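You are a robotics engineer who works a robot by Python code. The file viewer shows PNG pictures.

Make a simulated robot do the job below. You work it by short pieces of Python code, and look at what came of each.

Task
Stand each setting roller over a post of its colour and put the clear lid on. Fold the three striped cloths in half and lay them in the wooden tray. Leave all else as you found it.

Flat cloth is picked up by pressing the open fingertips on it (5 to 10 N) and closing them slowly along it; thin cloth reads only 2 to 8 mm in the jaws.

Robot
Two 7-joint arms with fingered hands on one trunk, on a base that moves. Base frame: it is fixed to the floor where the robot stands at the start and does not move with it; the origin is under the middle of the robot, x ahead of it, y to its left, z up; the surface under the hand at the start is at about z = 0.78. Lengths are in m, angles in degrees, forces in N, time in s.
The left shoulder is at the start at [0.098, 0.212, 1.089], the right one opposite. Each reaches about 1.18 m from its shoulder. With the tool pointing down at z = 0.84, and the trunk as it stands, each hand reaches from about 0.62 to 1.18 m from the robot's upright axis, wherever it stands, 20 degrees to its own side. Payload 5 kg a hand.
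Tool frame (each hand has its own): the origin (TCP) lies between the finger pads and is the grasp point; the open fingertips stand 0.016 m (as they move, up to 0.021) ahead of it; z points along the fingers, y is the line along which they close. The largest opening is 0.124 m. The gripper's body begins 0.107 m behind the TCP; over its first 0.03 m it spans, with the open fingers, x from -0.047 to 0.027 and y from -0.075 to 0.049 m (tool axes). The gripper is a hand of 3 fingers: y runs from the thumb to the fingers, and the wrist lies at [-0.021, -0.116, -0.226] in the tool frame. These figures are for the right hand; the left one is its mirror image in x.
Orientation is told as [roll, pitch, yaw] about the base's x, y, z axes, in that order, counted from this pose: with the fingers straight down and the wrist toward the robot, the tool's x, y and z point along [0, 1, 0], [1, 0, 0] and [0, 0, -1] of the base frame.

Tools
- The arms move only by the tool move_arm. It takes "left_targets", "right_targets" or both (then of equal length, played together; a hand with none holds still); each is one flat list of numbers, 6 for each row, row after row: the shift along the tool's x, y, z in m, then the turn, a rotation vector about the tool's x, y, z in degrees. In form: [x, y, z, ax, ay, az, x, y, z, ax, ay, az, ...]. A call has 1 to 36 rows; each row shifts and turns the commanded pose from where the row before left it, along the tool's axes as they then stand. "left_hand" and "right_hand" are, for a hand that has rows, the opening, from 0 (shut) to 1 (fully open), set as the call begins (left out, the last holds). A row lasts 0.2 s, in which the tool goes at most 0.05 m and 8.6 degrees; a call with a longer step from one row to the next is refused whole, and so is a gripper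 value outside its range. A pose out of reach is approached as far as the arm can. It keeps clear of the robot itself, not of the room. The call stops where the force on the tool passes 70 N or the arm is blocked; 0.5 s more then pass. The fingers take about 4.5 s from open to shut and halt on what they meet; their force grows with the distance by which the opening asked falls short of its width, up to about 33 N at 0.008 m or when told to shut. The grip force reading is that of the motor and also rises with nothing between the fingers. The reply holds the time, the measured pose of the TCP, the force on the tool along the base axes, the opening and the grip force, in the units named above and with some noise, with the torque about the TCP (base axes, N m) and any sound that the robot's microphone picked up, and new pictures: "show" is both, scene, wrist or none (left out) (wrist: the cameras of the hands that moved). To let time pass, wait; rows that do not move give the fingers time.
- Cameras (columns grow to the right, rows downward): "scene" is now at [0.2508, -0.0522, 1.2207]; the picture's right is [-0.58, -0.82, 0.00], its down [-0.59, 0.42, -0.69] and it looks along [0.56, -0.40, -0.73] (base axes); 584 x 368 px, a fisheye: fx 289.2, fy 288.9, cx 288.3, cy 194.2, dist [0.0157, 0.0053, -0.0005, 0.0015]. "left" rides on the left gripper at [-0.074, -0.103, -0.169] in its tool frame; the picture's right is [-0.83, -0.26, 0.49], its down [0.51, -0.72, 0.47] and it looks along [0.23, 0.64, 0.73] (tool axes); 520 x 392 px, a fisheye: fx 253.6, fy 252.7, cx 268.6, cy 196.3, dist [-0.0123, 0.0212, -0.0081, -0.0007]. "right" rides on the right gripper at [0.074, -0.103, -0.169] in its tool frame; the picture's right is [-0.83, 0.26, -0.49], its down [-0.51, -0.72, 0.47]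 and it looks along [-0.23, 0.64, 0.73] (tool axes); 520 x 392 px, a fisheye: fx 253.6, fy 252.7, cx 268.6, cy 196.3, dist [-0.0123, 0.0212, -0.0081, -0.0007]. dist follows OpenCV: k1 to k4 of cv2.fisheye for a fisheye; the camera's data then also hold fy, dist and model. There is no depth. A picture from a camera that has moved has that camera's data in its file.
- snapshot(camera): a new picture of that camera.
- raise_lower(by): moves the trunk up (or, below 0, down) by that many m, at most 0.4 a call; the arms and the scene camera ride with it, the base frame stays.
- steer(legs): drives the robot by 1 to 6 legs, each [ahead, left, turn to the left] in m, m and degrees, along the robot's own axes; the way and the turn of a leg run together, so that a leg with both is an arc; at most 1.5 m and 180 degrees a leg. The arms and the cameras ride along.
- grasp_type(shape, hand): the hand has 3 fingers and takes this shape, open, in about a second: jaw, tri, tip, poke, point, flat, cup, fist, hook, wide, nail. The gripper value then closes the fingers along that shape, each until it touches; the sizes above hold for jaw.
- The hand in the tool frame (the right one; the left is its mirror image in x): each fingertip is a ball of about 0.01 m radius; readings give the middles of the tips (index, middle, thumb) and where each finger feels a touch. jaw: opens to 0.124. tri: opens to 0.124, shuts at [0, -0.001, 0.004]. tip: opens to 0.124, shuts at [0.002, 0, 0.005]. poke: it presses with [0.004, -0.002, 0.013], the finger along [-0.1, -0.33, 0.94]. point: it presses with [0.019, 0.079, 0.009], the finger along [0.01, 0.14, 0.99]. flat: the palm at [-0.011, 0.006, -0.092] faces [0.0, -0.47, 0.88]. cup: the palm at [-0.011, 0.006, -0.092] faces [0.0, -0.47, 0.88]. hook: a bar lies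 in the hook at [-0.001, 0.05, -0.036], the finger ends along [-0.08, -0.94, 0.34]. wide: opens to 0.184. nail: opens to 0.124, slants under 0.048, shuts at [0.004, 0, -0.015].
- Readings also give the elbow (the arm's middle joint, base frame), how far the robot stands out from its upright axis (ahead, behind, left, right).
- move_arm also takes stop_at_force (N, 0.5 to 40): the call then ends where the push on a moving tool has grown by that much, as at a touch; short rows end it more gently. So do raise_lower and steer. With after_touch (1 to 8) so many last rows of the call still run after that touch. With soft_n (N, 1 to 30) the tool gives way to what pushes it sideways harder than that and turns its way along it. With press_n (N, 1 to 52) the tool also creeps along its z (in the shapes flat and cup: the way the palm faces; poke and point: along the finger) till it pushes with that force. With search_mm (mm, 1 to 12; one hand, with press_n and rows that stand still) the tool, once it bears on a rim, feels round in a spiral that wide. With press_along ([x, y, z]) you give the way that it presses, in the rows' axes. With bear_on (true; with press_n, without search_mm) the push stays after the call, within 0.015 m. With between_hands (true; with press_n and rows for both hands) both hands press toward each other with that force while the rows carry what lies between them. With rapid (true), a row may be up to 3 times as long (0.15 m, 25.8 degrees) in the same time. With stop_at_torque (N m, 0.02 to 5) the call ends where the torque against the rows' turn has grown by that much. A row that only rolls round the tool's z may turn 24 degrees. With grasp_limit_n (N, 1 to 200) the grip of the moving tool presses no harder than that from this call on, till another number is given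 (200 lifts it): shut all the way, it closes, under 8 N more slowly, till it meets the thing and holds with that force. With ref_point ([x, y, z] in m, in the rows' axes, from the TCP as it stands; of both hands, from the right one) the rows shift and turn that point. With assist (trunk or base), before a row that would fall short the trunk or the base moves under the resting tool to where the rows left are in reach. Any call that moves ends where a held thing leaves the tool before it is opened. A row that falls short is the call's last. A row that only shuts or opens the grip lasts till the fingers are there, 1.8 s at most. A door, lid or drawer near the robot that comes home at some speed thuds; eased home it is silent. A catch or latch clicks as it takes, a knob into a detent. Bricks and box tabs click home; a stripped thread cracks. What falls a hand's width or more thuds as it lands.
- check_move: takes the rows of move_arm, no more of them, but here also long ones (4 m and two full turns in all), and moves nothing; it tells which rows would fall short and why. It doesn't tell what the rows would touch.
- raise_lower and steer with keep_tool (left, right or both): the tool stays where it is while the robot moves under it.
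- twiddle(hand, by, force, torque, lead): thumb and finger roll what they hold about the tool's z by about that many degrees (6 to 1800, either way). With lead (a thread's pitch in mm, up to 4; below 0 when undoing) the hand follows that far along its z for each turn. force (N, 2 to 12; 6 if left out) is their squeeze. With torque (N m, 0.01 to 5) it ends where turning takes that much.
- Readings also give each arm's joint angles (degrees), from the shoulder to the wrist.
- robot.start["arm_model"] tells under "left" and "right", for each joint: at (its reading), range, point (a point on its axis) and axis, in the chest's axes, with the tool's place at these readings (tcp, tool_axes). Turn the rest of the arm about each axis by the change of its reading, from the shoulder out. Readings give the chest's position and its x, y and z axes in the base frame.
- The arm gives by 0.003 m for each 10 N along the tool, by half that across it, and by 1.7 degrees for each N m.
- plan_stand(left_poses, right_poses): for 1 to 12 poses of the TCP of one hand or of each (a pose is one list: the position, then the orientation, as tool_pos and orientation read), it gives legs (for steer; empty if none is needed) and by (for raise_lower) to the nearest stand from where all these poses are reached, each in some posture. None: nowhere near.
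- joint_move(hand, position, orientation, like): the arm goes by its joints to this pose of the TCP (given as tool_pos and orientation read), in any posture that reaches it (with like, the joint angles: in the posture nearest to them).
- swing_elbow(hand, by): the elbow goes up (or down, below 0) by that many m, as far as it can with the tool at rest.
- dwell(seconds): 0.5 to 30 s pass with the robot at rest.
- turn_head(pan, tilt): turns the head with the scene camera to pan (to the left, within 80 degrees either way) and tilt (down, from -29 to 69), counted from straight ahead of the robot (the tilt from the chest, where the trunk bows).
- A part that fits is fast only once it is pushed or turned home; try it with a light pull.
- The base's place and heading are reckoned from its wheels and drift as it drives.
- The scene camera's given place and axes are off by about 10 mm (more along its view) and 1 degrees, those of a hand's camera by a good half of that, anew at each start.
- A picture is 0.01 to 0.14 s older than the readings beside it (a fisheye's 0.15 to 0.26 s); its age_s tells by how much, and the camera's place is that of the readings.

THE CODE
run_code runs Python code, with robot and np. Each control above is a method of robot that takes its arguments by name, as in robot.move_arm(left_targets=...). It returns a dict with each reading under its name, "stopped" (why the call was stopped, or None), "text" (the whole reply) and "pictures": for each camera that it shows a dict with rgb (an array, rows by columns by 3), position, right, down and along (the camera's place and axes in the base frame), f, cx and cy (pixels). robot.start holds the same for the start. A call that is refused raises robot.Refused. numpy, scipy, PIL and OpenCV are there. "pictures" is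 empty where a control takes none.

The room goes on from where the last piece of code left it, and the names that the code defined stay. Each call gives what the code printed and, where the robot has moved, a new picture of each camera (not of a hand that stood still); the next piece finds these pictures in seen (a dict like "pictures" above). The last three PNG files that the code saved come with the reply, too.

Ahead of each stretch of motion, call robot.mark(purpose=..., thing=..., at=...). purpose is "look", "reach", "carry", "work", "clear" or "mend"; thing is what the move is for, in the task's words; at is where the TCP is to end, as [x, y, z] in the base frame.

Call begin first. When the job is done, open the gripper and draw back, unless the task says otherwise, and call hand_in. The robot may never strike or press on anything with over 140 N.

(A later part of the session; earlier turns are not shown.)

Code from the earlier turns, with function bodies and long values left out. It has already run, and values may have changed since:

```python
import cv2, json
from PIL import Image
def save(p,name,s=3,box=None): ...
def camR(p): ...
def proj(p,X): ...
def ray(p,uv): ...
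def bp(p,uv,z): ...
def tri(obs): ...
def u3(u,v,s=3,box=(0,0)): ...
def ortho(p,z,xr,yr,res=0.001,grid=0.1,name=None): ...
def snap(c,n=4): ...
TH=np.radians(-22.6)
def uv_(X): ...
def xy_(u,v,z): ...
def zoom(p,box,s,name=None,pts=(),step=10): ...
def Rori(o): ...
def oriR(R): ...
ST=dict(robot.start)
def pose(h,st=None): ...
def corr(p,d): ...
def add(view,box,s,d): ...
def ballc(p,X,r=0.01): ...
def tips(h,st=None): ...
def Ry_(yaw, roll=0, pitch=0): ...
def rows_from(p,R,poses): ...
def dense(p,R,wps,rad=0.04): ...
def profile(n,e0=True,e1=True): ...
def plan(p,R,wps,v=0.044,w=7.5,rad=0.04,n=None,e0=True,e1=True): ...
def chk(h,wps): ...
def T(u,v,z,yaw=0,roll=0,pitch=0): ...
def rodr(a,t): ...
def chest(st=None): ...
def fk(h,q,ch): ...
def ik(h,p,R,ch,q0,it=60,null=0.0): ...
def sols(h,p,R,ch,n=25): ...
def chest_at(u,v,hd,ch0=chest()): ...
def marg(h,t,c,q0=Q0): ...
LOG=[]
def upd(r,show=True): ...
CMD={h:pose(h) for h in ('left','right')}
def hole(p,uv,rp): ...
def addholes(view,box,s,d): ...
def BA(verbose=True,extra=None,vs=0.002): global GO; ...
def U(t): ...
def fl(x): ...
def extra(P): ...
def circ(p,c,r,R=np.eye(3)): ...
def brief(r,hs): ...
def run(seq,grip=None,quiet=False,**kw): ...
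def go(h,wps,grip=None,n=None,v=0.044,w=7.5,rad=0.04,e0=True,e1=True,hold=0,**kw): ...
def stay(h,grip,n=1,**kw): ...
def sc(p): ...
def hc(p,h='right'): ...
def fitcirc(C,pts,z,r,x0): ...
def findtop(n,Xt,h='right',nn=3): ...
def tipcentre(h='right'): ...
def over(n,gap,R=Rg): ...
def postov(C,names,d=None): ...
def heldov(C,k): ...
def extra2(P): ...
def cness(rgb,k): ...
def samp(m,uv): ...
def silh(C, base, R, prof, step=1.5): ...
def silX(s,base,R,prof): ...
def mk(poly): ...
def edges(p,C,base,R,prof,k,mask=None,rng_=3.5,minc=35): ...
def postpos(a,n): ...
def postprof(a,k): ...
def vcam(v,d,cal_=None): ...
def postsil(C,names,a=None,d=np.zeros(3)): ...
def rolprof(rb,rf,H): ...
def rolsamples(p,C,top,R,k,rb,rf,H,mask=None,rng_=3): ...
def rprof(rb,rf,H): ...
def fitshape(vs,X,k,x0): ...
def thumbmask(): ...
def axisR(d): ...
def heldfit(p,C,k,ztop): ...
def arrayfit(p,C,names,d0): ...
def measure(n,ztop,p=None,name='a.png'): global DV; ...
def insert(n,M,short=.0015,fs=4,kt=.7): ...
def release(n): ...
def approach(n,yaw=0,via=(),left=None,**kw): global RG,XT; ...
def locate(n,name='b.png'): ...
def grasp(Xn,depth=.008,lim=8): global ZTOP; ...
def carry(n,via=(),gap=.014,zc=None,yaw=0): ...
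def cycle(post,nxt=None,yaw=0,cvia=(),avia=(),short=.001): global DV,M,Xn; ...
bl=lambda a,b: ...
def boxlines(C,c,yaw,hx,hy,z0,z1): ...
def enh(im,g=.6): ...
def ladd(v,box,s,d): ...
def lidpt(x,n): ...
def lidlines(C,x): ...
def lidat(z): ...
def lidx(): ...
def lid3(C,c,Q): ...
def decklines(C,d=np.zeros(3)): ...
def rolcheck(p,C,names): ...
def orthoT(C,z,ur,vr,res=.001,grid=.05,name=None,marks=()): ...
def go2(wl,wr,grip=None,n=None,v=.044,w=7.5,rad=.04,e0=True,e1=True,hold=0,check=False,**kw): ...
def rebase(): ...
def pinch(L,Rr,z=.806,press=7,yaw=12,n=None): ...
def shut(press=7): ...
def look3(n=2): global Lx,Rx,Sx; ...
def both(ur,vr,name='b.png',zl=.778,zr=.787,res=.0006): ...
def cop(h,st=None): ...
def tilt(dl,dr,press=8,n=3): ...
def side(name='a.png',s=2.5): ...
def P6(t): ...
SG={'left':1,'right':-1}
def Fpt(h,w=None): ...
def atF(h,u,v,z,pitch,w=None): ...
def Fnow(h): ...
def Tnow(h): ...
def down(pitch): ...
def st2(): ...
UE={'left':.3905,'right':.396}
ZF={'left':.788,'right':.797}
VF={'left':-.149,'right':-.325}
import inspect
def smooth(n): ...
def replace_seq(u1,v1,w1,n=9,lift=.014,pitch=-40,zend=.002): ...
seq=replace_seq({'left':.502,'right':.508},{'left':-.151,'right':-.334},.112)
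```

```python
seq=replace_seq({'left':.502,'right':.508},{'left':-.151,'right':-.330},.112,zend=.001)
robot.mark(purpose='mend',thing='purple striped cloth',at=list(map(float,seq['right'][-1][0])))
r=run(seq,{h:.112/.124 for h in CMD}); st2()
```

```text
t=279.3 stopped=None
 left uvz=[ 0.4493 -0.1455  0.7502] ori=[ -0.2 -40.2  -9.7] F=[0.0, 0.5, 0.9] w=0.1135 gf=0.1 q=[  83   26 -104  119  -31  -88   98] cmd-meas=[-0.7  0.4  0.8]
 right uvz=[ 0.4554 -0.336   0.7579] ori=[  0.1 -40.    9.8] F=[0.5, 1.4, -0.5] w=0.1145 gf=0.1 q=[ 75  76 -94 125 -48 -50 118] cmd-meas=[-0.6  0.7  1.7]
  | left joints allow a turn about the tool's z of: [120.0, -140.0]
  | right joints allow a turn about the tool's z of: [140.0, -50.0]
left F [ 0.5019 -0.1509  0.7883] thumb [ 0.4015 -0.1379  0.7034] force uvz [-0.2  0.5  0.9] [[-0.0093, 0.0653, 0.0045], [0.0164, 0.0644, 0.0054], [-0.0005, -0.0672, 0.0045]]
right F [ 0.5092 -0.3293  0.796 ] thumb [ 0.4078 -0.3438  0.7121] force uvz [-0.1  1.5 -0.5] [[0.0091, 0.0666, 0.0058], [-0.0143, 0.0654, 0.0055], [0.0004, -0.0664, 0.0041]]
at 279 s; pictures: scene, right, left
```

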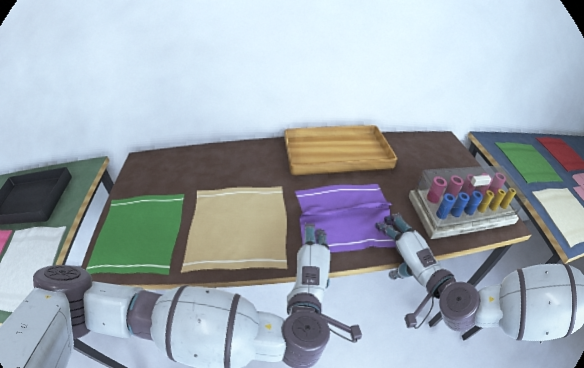

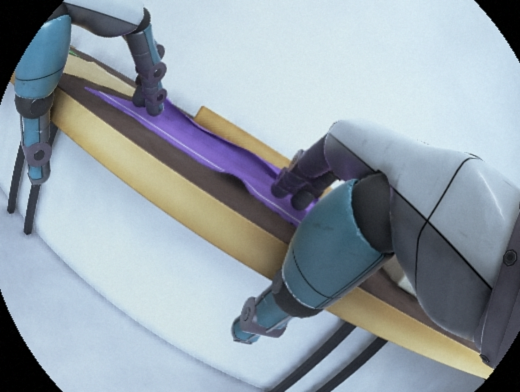

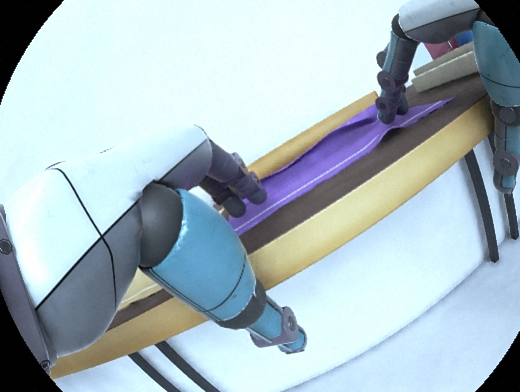

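```python
look3(3); both((0.36,0.60),(-0.42,-0.06),'b0.png')
def shift(P,du=0,dv=0,dz=0): return (P[0]+xy_(du,dv,dz),P[1])
rebase()
seq={h:[CMD[h]]*4+[shift(CMD[h],-.025*s) for s in np.linspace(0,1,6)[1:]] for h in CMD}
robot.mark(purpose='work',thing='purple striped cloth',at=list(map(float,seq['right'][-1][0])))
r=run(seq,press_n=7,press_along=down(-40)); st2()
look3(3); both((0.36,0.60),(-0.42,-0.06),'b1.png'); side('a.png',2)
```

```text
t=281.7 stopped=None
 left uvz=[ 0.4251 -0.1454  0.7481] ori=[ -0.3 -40.8  -9.5] F=[4.1, -0.3, 7.8] w=0.1135 gf=0.1 q=[  81   26 -104  120  -34  -90   97] cmd-meas=[0. 0. 0.]
 right uvz=[ 0.4327 -0.3355  0.755 ] ori=[  0.1 -40.7   9.6] F=[6.4, -2.0, 9.0] w=0.1123 gf=0.1 q=[ 73  77 -95 127 -52 -53 119] cmd-meas=[0. 0. 0.]
  | left joints allow a turn about the tool's z of: [130.0, -140.0]
  | right joints allow a turn about the tool's z of: [140.0, -60.0]
left F [ 0.4786 -0.1502  0.7873] thumb [ 0.3791 -0.1372  0.7026] force uvz [3.9 1.3 7.8] [[-0.0081, 0.0658, 0.0048], [0.0164, 0.0665, 0.0057], [0.0005, -0.0651, 0.0039]]
right F [ 0.485  -0.3291  0.7944] thumb [ 0.3856 -0.343   0.7086] force uvz [6.7 0.6 9. ] [[0.0094, 0.0659, 0.0034], [-0.0143, 0.0654, 0.0055], [0.0004, -0.0664, 0.0041]]
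at 282 s; pictures: scene, right, left, b0.png, b1.png, a.png
```

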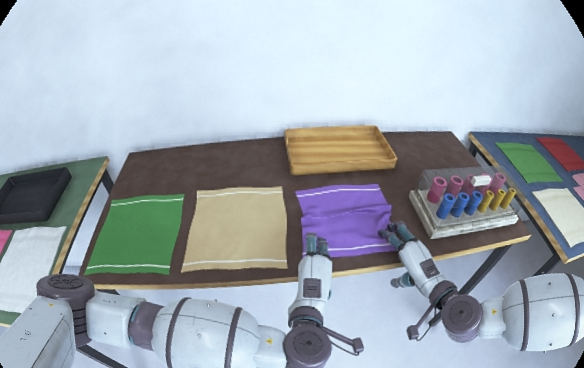

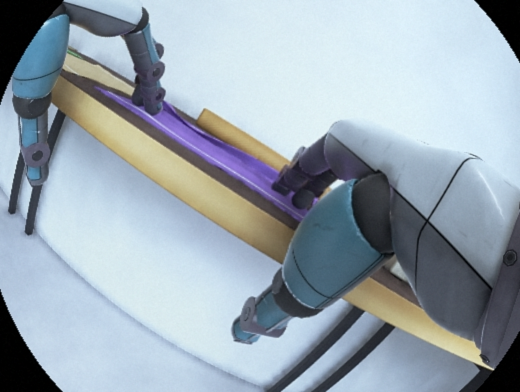

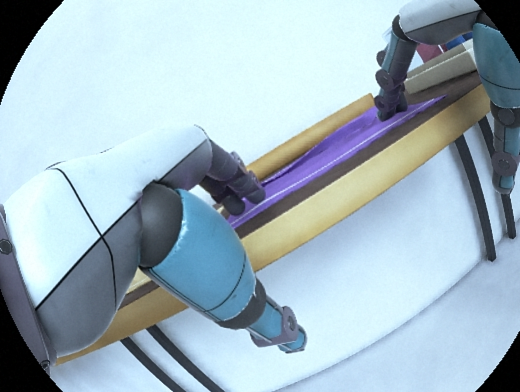

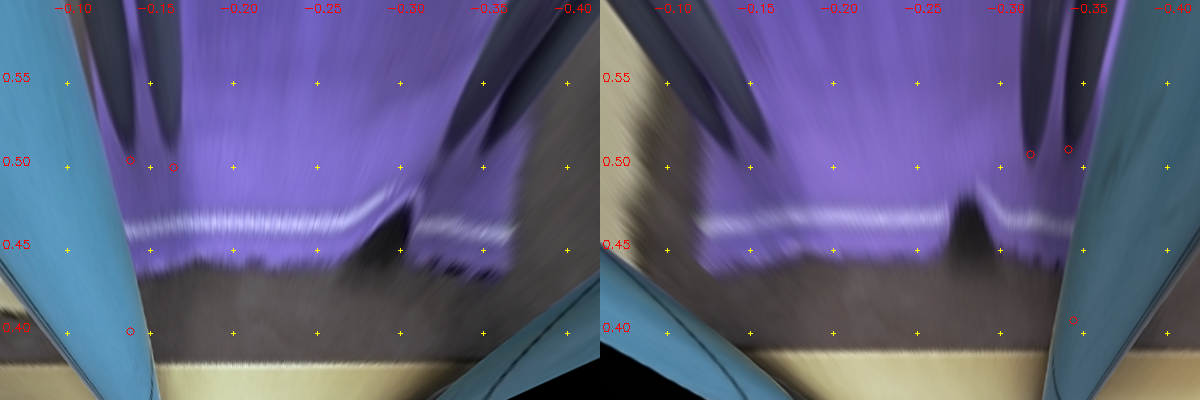

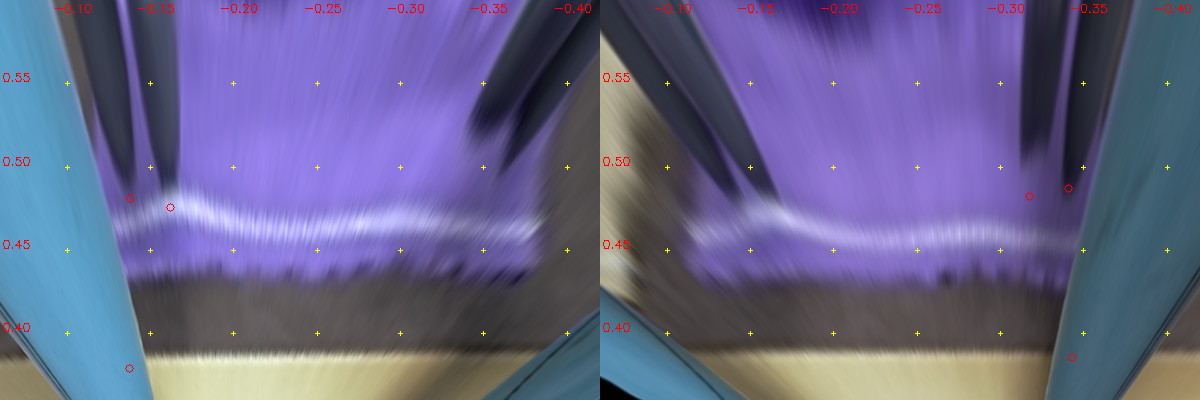

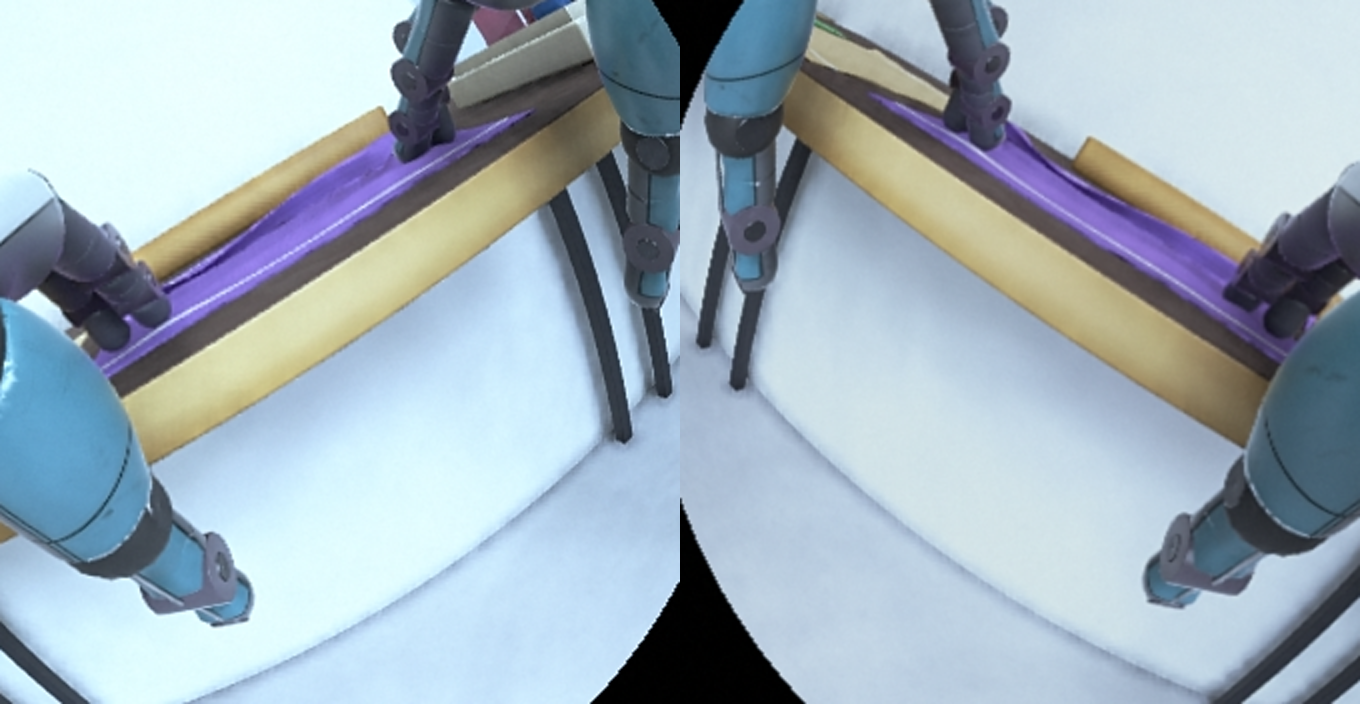

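```python
look3(5)
orthoT(sc(Sx),.785,(0.36,0.72),(-0.45,-0.05),res=.0005,name='o.png')
Image.fromarray(np.hstack([zoom(Lx,(190,150,330,270),5),zoom(Rx,(220,130,360,250),5)])).save('a.png')
Image.fromarray(np.hstack([zoom(Lx,(340,60,480,180),5),zoom(Rx,(70,50,210,170),5)])).save('b.png')
```

```text
at 282 s; pictures: o.png, a.png, b.png
```

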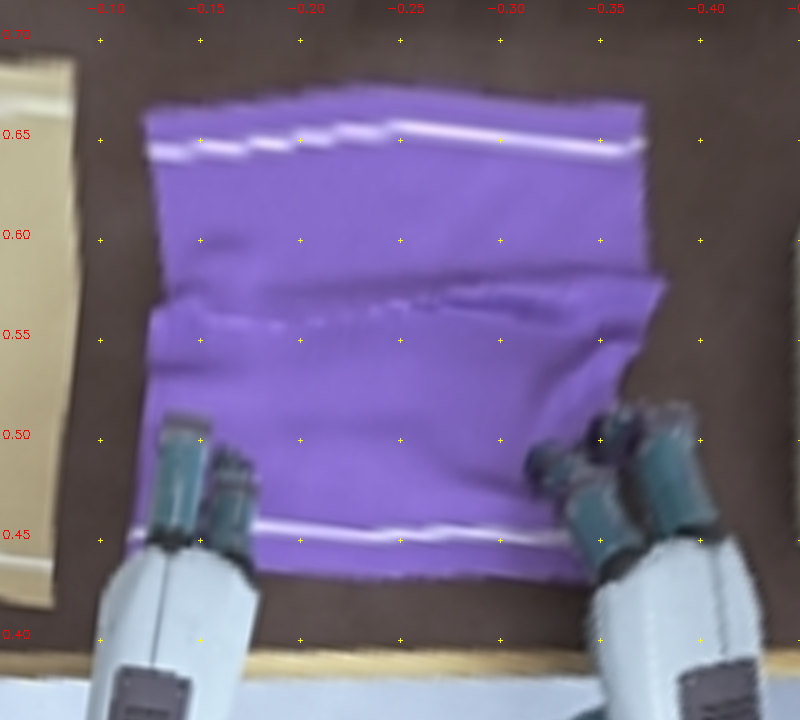

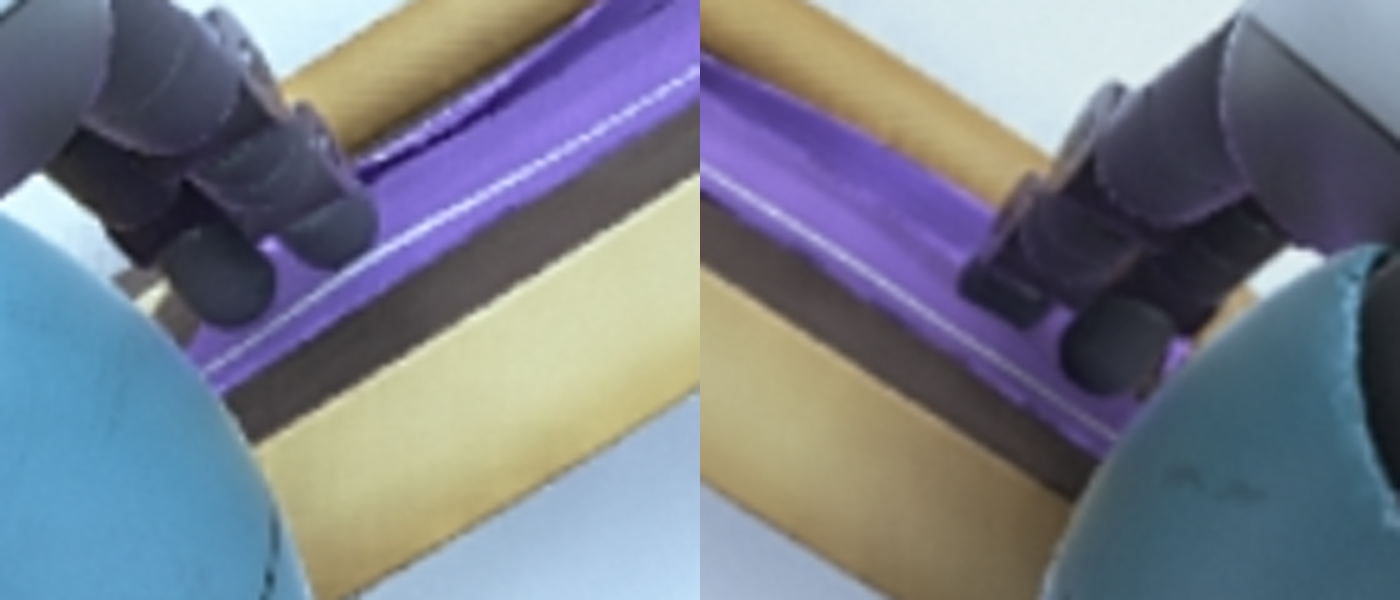

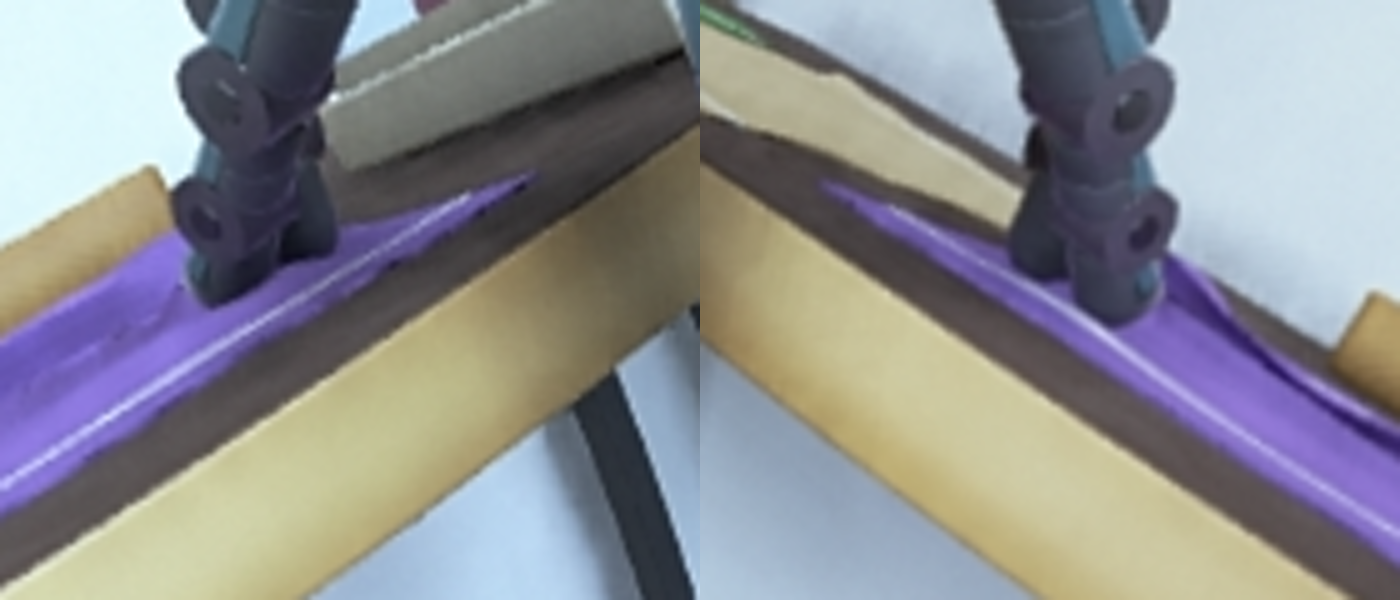

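```python
def outline(C,X,r=.01):
    d=X-C['position']; d/=np.linalg.norm(d); a=np.cross(d,[0,0,1]); a/=np.linalg.norm(a); b=np.cross(d,a)
    t=np.linspace(0,2*np.pi,40); return proj(C,X+r*(np.cos(t)[:,None]*a+np.sin(t)[:,None]*b))
look3(8)
CL,CR=hc(Lx,'left'),hc(Rx)
def gam(p,g=.6):
    q=dict(p); q['rgb']=(255*(p['rgb']/255.)**g).astype(np.uint8); return q
a=zoom(gam(Lx),(205,165,285,235),8,pts=[outline(CL,t) for t in tips('left')[:2]])
b=zoom(gam(Rx),(255,155,335,225),8,pts=[outline(CR,t) for t in tips('right')[:2]])
c=zoom(gam(Lx),(360,70,440,140),8); d=zoom(gam(Rx),(255,155,335,225),8)
Image.fromarray(np.vstack([np.hstack([a,b]),np.hstack([c,d])])).save('a.png')
print([uv_(t).round(4) for t in tips('right')],[uv_(t).round(4) for t in tips('left')])
print(LOG[-1])
```

```text
[array([ 0.4825, -0.3175,  0.7954]), array([ 0.4875, -0.3407,  0.7935]), array([ 0.3856, -0.343 ,  0.7086])] [array([ 0.476 , -0.1621,  0.7875]), array([ 0.4812, -0.1382,  0.7872]), array([ 0.3791, -0.1372,  0.7026])]
clock: 281.7
left_tool_pos: [0.3366, -0.2976, 0.7481]
left_orientation: [-0.3, -40.8, -32.1]
left_ft_force: [4.1, -0.3, 7.8]
left_torque: [-0.13, -0.09, -0.16]
left_grip_width: 0.1135
left_gripper_force: 0.1
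left_shape: jaw
left_fingertips: [[-0.0081, 0.0658, 0.0048], [0.0164, 0.0665, 0.0057], [0.0005, -0.0651, 0.0039]]
left_joint angles: [81.0, 26.2, -104.3, 120.3, -33.8, -90.3, 97.0]
left_elbow: [0.373, 0.2207, 0.919]
right_tool_pos: [0.2705, -0.476, 0.755]
right_orientation: [0.1, -40.7, -13.0]
right_ft_force: [6.4, -2.0, 9.0]
right_torque: [-0.1, -0.47, -0.21]
right_grip_width: 0.1123
right_gripper_force: 0.1
right_shape: jaw
right_fingertips: [[0.0094, 0.0659, 0.0034], [-0.0143, 0.0654, 0.0055], [0.0004, -0.0664, 0.0041]]
right_joint angles: [72.8, 76.6, -94.6, 126.9, -51.6, -52.6, 119.3]
right_elbow: [-0.259, -0.6649, 1.096]
left joints allow a turn about the tool's z of: [130.0, -140.0]
right joints allow a turn about the tool's z of: [140.0, -60.0]
trunk travel left (down, up): [-0.398, 0.165]
robot x, y, heading: [-0.1637, 0.0237, -22.6]
stands out: [0.66, 0.27, 0.47, 0.75]
chest position: [-0.1082, -0.0026, 1.214]
chest axes: [[0.8017, -0.3335, -0.496], [0.3838, 0.9234, -0.0004], [0.4581, -0.1901, 0.8683]]
head pan, tilt: [-5.9, 45.0]
at 282 s; pictures: a.png
```

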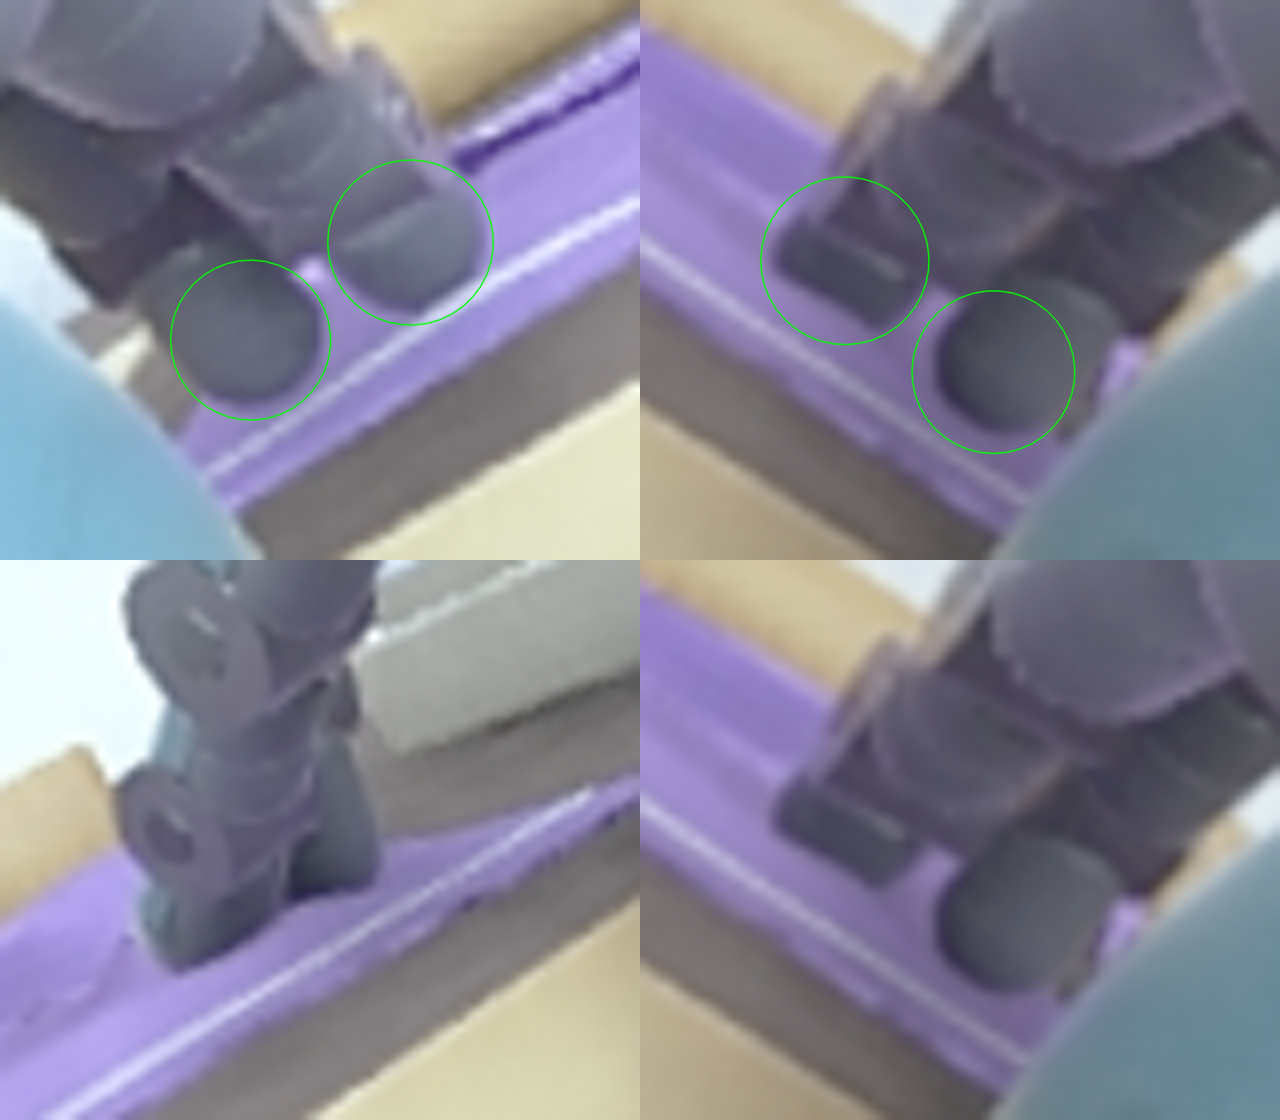

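```python
def stripes(S,vs,ur=(0.36,0.72),z=.785):
    C=sc(S); us=np.arange(*ur,.0005); out=[]
    for v in vs:
        X=np.array([xy_(u,v,z) for u in us]); q=proj(C,X).astype(np.float32)
        px=cv2.remap(C['rgb'],q[None,:,0],q[None,:,1],cv2.INTER_CUBIC)[0].astype(float)
        g=px.min(1); from scipy.ndimage import gaussian_filter1d as gf
        k=gf(g,3)-gf(g,20); from scipy.signal import find_peaks
        pk,_=find_peaks(k,height=12); out.append((v,[round(us[i],4) for i in pk]))
    return out
print(stripes(Sx,[-.12,-.2,-.25,-.3]))
rebase()
seq={h:[CMD[h]]+[shift(CMD[h],-.045*s) for s in (.2,.5,.8,1)] for h in CMD}
robot.mark(purpose='work',thing='purple striped cloth',at=list(map(float,seq['right'][-1][0])))
r=run(seq,press_n=5,press_along=down(-40)); st2()
look3(4); side('a.png',2); orthoT(sc(Sx),.785,(0.36,0.72),(-0.45,-0.05),res=.0005,name='o.png')
print(stripes(Sx,[-.12,-.2,-.25,-.3]))
```

```text
[(-0.12, [np.float64(0.39), np.float64(0.4535)]), (-0.2, [np.float64(0.3785), np.float64(0.3905), np.float64(0.455), np.float64(0.6515)]), (-0.25, [np.float64(0.38), np.float64(0.391), np.float64(0.434), np.float64(0.453), np.float64(0.5675), np.float64(0.657)]), (-0.3, [np.float64(0.379), np.float64(0.435), np.float64(0.4525), np.float64(0.5755), np.float64(0.6515)])]
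t=283.3 stopped=None
 left uvz=[ 0.38   -0.1457  0.7496] ori=[ -0.3 -40.7  -9.6] F=[3.6, -0.8, 6.2] w=0.1133 gf=0.1 q=[  78   26 -105  124  -37  -94   95] cmd-meas=[0. 0. 0.]
 right uvz=[ 0.3868 -0.3355  0.7573] ori=[  0.1 -40.5   9.7] F=[4.3, -0.7, 6.1] w=0.1128 gf=0.1 q=[ 69  80 -95 131 -56 -55 120] cmd-meas=[0. 0. 0.]
  | left joints allow a turn about the tool's z of: [140.0, -140.0]
  | right joints allow a turn about the tool's z of: [130.0, -60.0]
left F [ 0.433  -0.15    0.7884] thumb [ 0.3339 -0.1374  0.7042] force uvz [3.6 0.6 6.2] [[-0.0075, 0.0652, 0.0053], [0.0166, 0.0657, 0.005], [0.0005, -0.0651, 0.0039]]
right F [ 0.4384 -0.3309  0.7943] thumb [ 0.3396 -0.3432  0.7111] force uvz [4.2 1.  6.1] [[0.0077, 0.0638, 0.006], [-0.0161, 0.0627, 0.0048], [0.0004, -0.0664, 0.0041]]
[(-0.12, [np.float64(0.392), np.float64(0.416)]), (-0.2, [np.float64(0.3785), np.float64(0.3905), np.float64(0.414), np.float64(0.6365)]), (-0.25, [np.float64(0.38), np.float64(0.386), np.float64(0.4095), np.float64(0.6365), np.float64(0.656)]), (-0.3, [np.float64(0.379), np.float64(0.409), np.float64(0.6305)])]
at 283 s; pictures: scene, right, left, a.png, o.png
```

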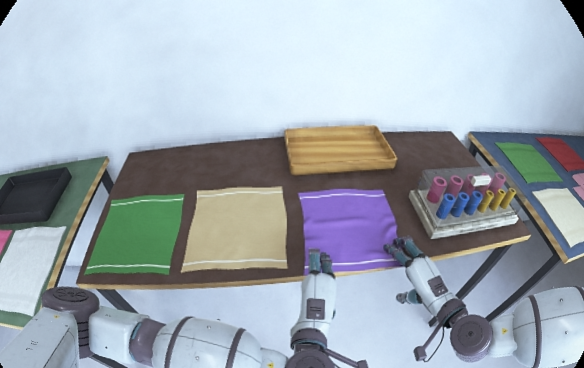

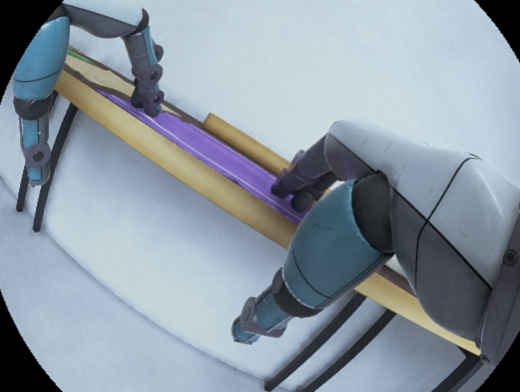

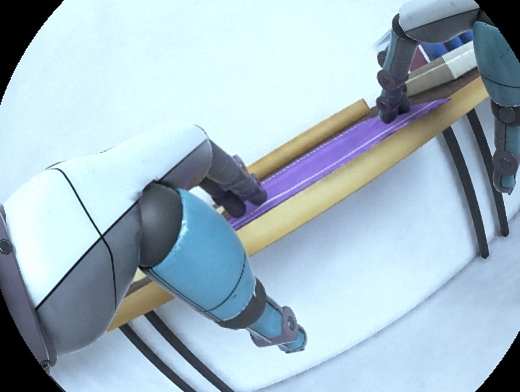

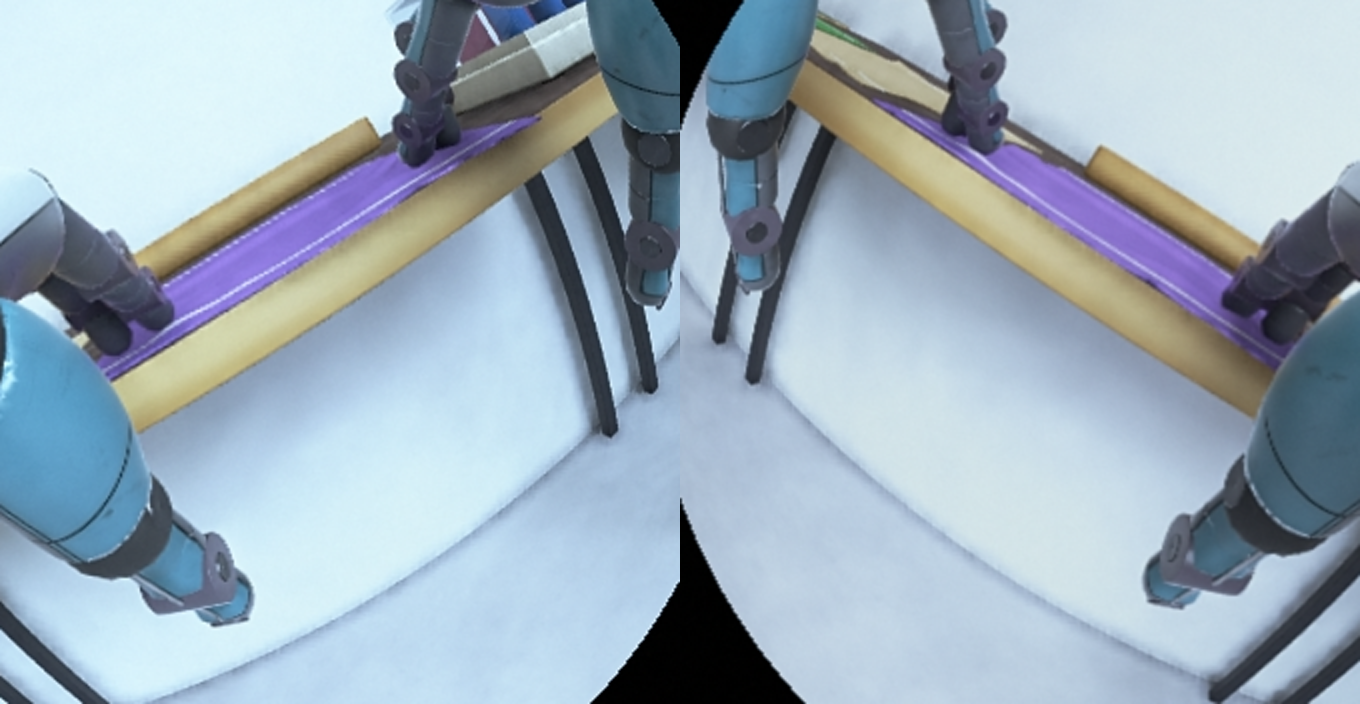

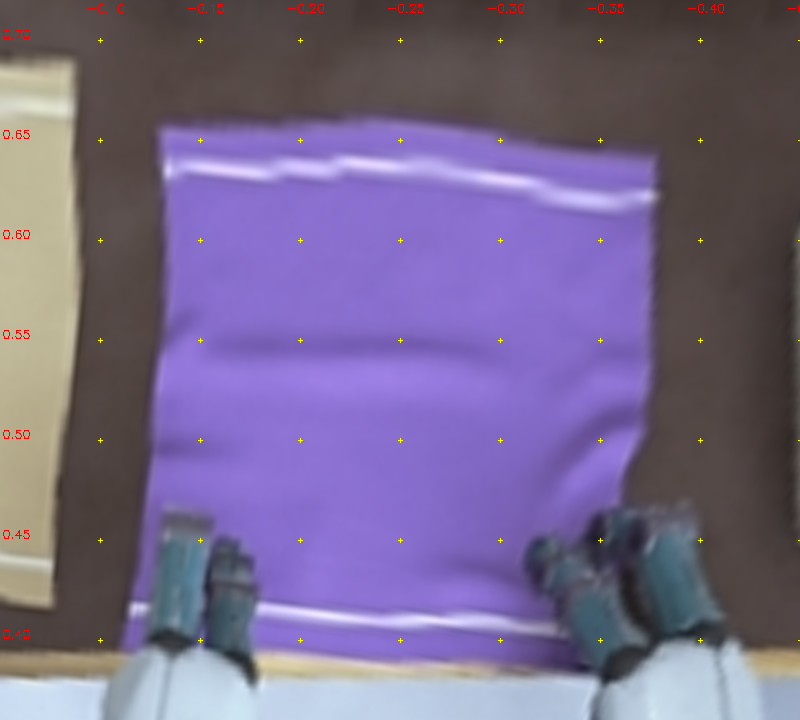

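```python
rebase()
seq={h:[shift(CMD[h],-.021*s) for s in (.5,1)] for h in CMD}
r=run(seq,press_n=4,press_along=down(-40)); st2()
look3(4); side('a.png',2); orthoT(sc(Sx),.785,(0.34,0.70),(-0.45,-0.05),res=.0005,name='o.png')
print(stripes(Sx,[-.12,-.2,-.25,-.3]))
```

```text
t=284.2 stopped=None
 left uvz=[ 0.3588 -0.1454  0.7501] ori=[ -0.3 -40.5  -9.6] F=[1.9, 0.3, 4.7] w=0.1130 gf=0.1 q=[  76   26 -106  126  -39  -96   94] cmd-meas=[0. 0. 0.]
 right uvz=[ 0.3655 -0.3353  0.7573] ori=[  0.1 -40.3   9.8] F=[2.4, 1.1, 3.7] w=0.1110 gf=0.0 q=[ 67  81 -96 133 -57 -57 120] cmd-meas=[0. 0. 0.]
  | left joints allow a turn about the tool's z of: [140.0, -140.0]
  | right joints allow a turn about the tool's z of: [130.0, -60.0]
left F [ 0.4113 -0.1509  0.7886] thumb [ 0.3126 -0.1371  0.7049] force uvz [1.6 1.  4.7] [[-0.0075, 0.0652, 0.0053], [0.0142, 0.0649, 0.0045], [0.0005, -0.0651, 0.0039]]
right F [ 0.4175 -0.3301  0.7952] thumb [ 0.3182 -0.343   0.7112] force uvz [1.8 1.9 3.7] [[0.008, 0.0642, 0.0049], [-0.0156, 0.0644, 0.0047], [0.0004, -0.0664, 0.0041]]
[(-0.12, [np.float64(0.3775), np.float64(0.407)]), (-0.2, [np.float64(0.3785), np.float64(0.405), np.float64(0.6265)]), (-0.25, [np.float64(0.372), np.float64(0.3985), np.float64(0.6255)]), (-0.3, [np.float64(0.3675), np.float64(0.3925), np.float64(0.616)])]
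at 284 s; pictures: scene, right, left, a.png, o.png
```

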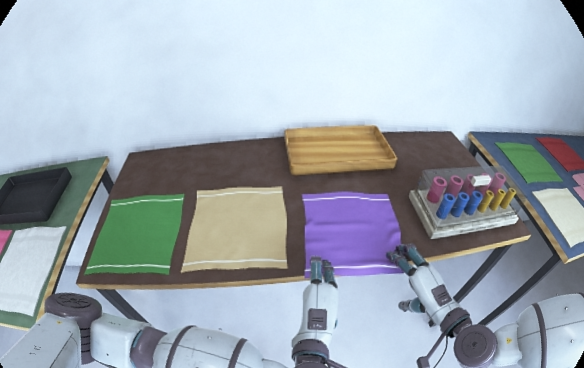

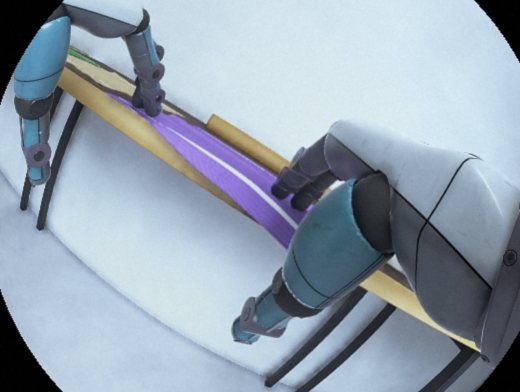

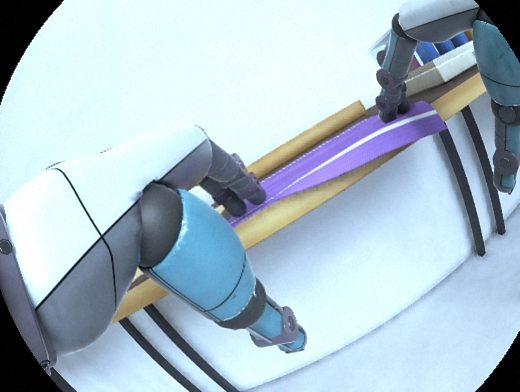

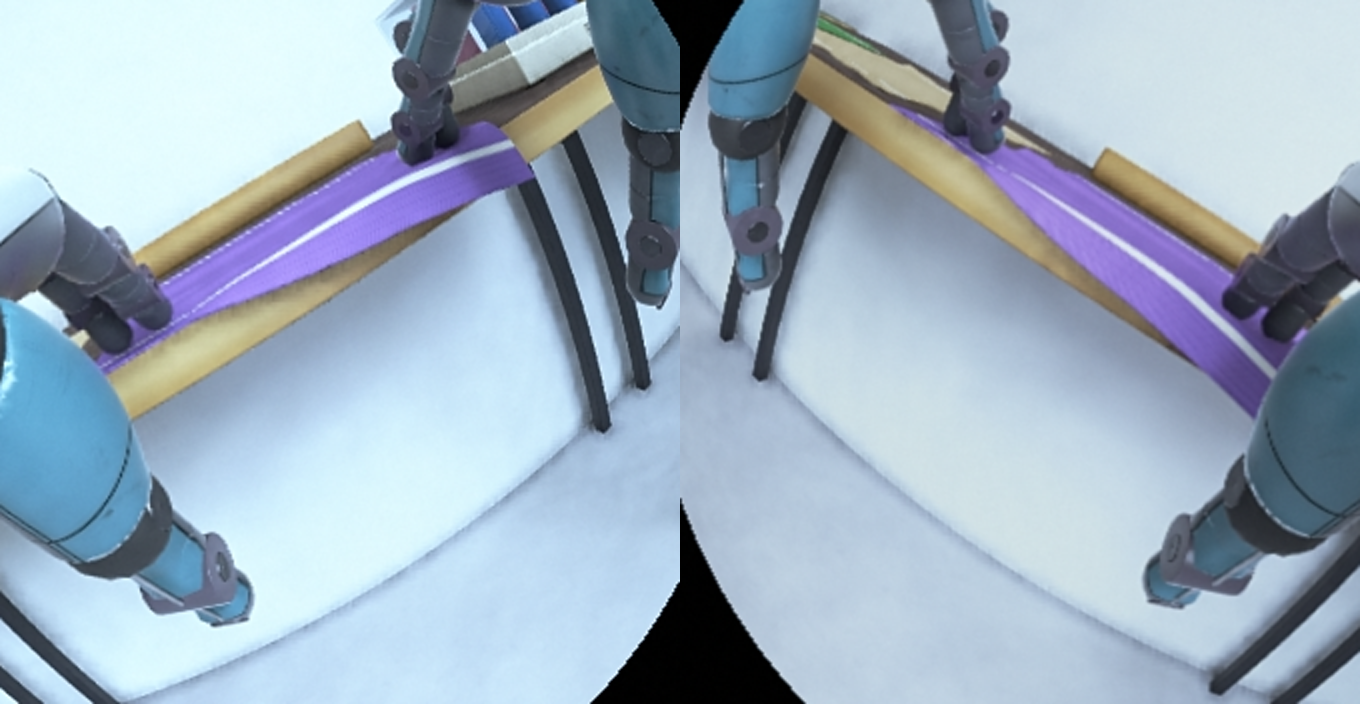

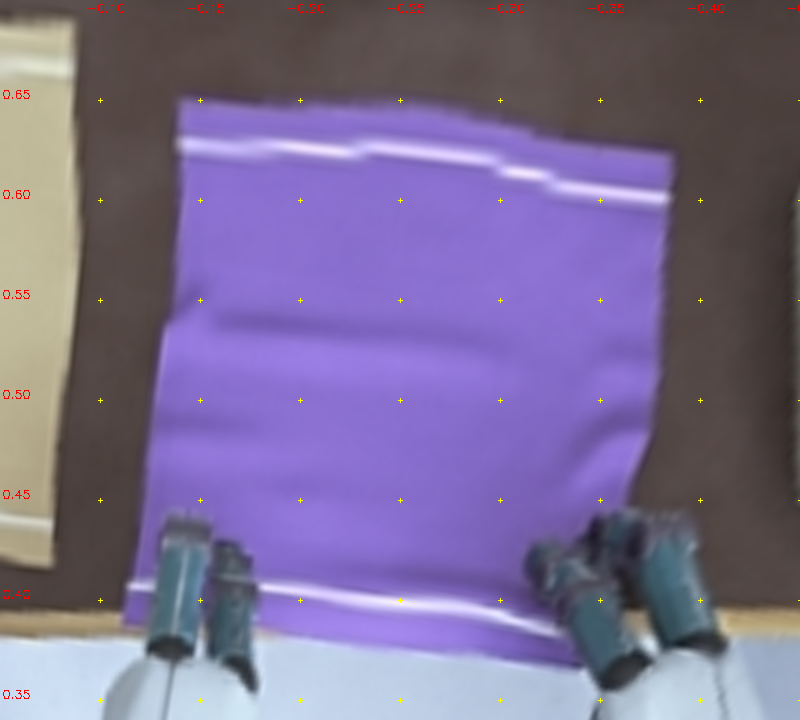

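```python
look3(6); CL,CR=hc(Lx,'left'),hc(Rx)
def sideT(C,v,ur,zr,res=.0002,marks=()):
    us=np.arange(ur[0],ur[1],res); zs=np.arange(zr[1],zr[0],-res); Z,Uu=np.meshgrid(zs,us,indexing='ij')
    X=np.stack([np.cos(TH)*Uu-np.sin(TH)*v,np.sin(TH)*Uu+np.cos(TH)*v,Z],-1)
    q=proj(C,X).astype(np.float32); im=cv2.remap(C['rgb'],q[...,0],q[...,1],cv2.INTER_CUBIC)
    for u in np.arange(np.ceil(ur[0]/.01)*.01,ur[1],.01):
        for z in np.arange(np.ceil(zr[0]/.01)*.01,zr[1],.01):
            cv2.drawMarker(im,(int((u-ur[0])/res),int((zr[1]-z)/res)),(255,255,0),cv2.MARKER_CROSS,5,1)
        cv2.putText(im,'%.2f'%u,(int((u-ur[0])/res)-14,12),0,0.4,(255,0,0),1)
    for z in np.arange(np.ceil(zr[0]/.01)*.01,zr[1],.01): cv2.putText(im,'%.2f'%z,(2,int((zr[1]-z)/res)+4),0,0.4,(255,0,0),1)
    for m in marks: cv2.circle(im,(int((m[0]-ur[0])/res),int((zr[1]-m[2])/res)),int(.01/res),(0,255,0),1)
    return im
Image.fromarray(np.hstack([sideT(CL,-.358,(.33,.45),(.72,.83)),sideT(CR,-.114,(.33,.45),(.72,.83))])).save('a.png')
```

```text
at 284 s; pictures: a.png
```

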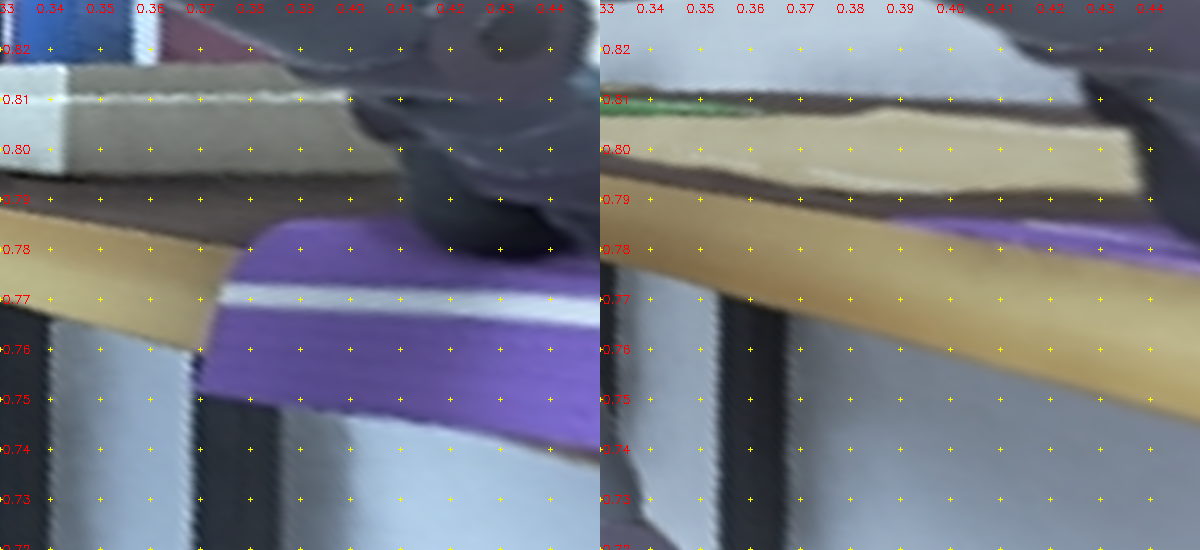

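```python
rebase()
r=run({'right':[shift(CMD['right'],.024*s) for s in (.5,1)]},press_n=4,press_along=down(-40))
rebase()
CW=0.0275
def close_seq(w1,clear=.0125,dz=0,lag=0.,extra=0,hold_u=None):
    """fingertips stay on the table (sliding to the edge only as far as the thumb needs), thumb comes up outside the edge"""
    n=max(int(np.ceil(((ST[h+'_grip_width']-w1[h])/CW+lag)/.2)) for h in w1)+extra; seq={}
    for h in w1:
        P,R=CMD[h]; w0=ST[h+'_grip_width']; F0=Fnow(h); yv=uv_(R[:,1]); ps=[]
        D0=np.dot(F0-Tnow(h),yv)
        for i in range(n):
            w=max(w1[h],w0-CW*max(0,.2*(i+1)-lag)); dw=w0-w
            ut=F0[0]-(D0-dw)*yv[0]
            du=min(0,UE[h]-clear-ut)
            ps.append((P+R[:,1]*dw/2+xy_(du,0,dz*min(1,(i+1)/2)),R))
        seq[h]=ps
    return seq
w1={'left':.028,'right':.056}
seq=close_seq(w1,dz=.0005)
print(len(seq['left']))
r=run(seq,{h:w1[h]/.124 for h in w1}); st2()
look3(4); side('a.png',2); orthoT(sc(Sx),.785,(0.34,0.70),(-0.45,-0.05),res=.0005,name='o.png')
```

```text
t=285.2 stopped=None
 right uvz=[ 0.3868 -0.3355  0.757 ] ori=[  0.1 -40.6   9.9] F=[-2.5, 2.8, 3.6] w=0.1130 gf=0.1 q=[ 68  80 -94 131 -56 -55 120] cmd-meas=[0. 0. 0.]
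  | right joints allow a turn about the tool's z of: [130.0, -60.0]
16
t=288.9 stopped=None
 left uvz=[ 0.3909 -0.1513  0.7774] ori=[ -0.3 -40.3  -9.6] F=[-0.1, 2.4, 4.7] w=0.0275 gf=0.0 q=[  79   26 -103  126  -34  -95   92] cmd-meas=[-0.7  1.1  1.3]
 right uvz=[ 0.4098 -0.332   0.7748] ori=[  0.  -40.1   9.9] F=[1.5, 1.1, 3.1] w=0.0555 gf=0.1 q=[ 70  79 -92 131 -50 -53 117] cmd-meas=[-1.5  0.9  1.2]
  | left joints allow a turn about the tool's z of: [130.0, -130.0]
  | right joints allow a turn about the tool's z of: [130.0, -60.0]
left F [ 0.4117 -0.1511  0.7883] thumb [ 0.3776 -0.1495  0.7635] force uvz [-1.   2.2  4.7] [[-0.0083, 0.0213, 0.0046], [0.0158, 0.024, 0.0052], [-0.0004, -0.0192, 0.002]]
right F [ 0.4426 -0.3308  0.795 ] thumb [ 0.3832 -0.3371  0.7467] force uvz [1.  1.6 3.1] [[0.0074, 0.0376, 0.0052], [-0.0163, 0.0383, 0.0059], [-0.0004, -0.0388, 0.0041]]
at 289 s; pictures: scene, right, left, a.png, o.png
```

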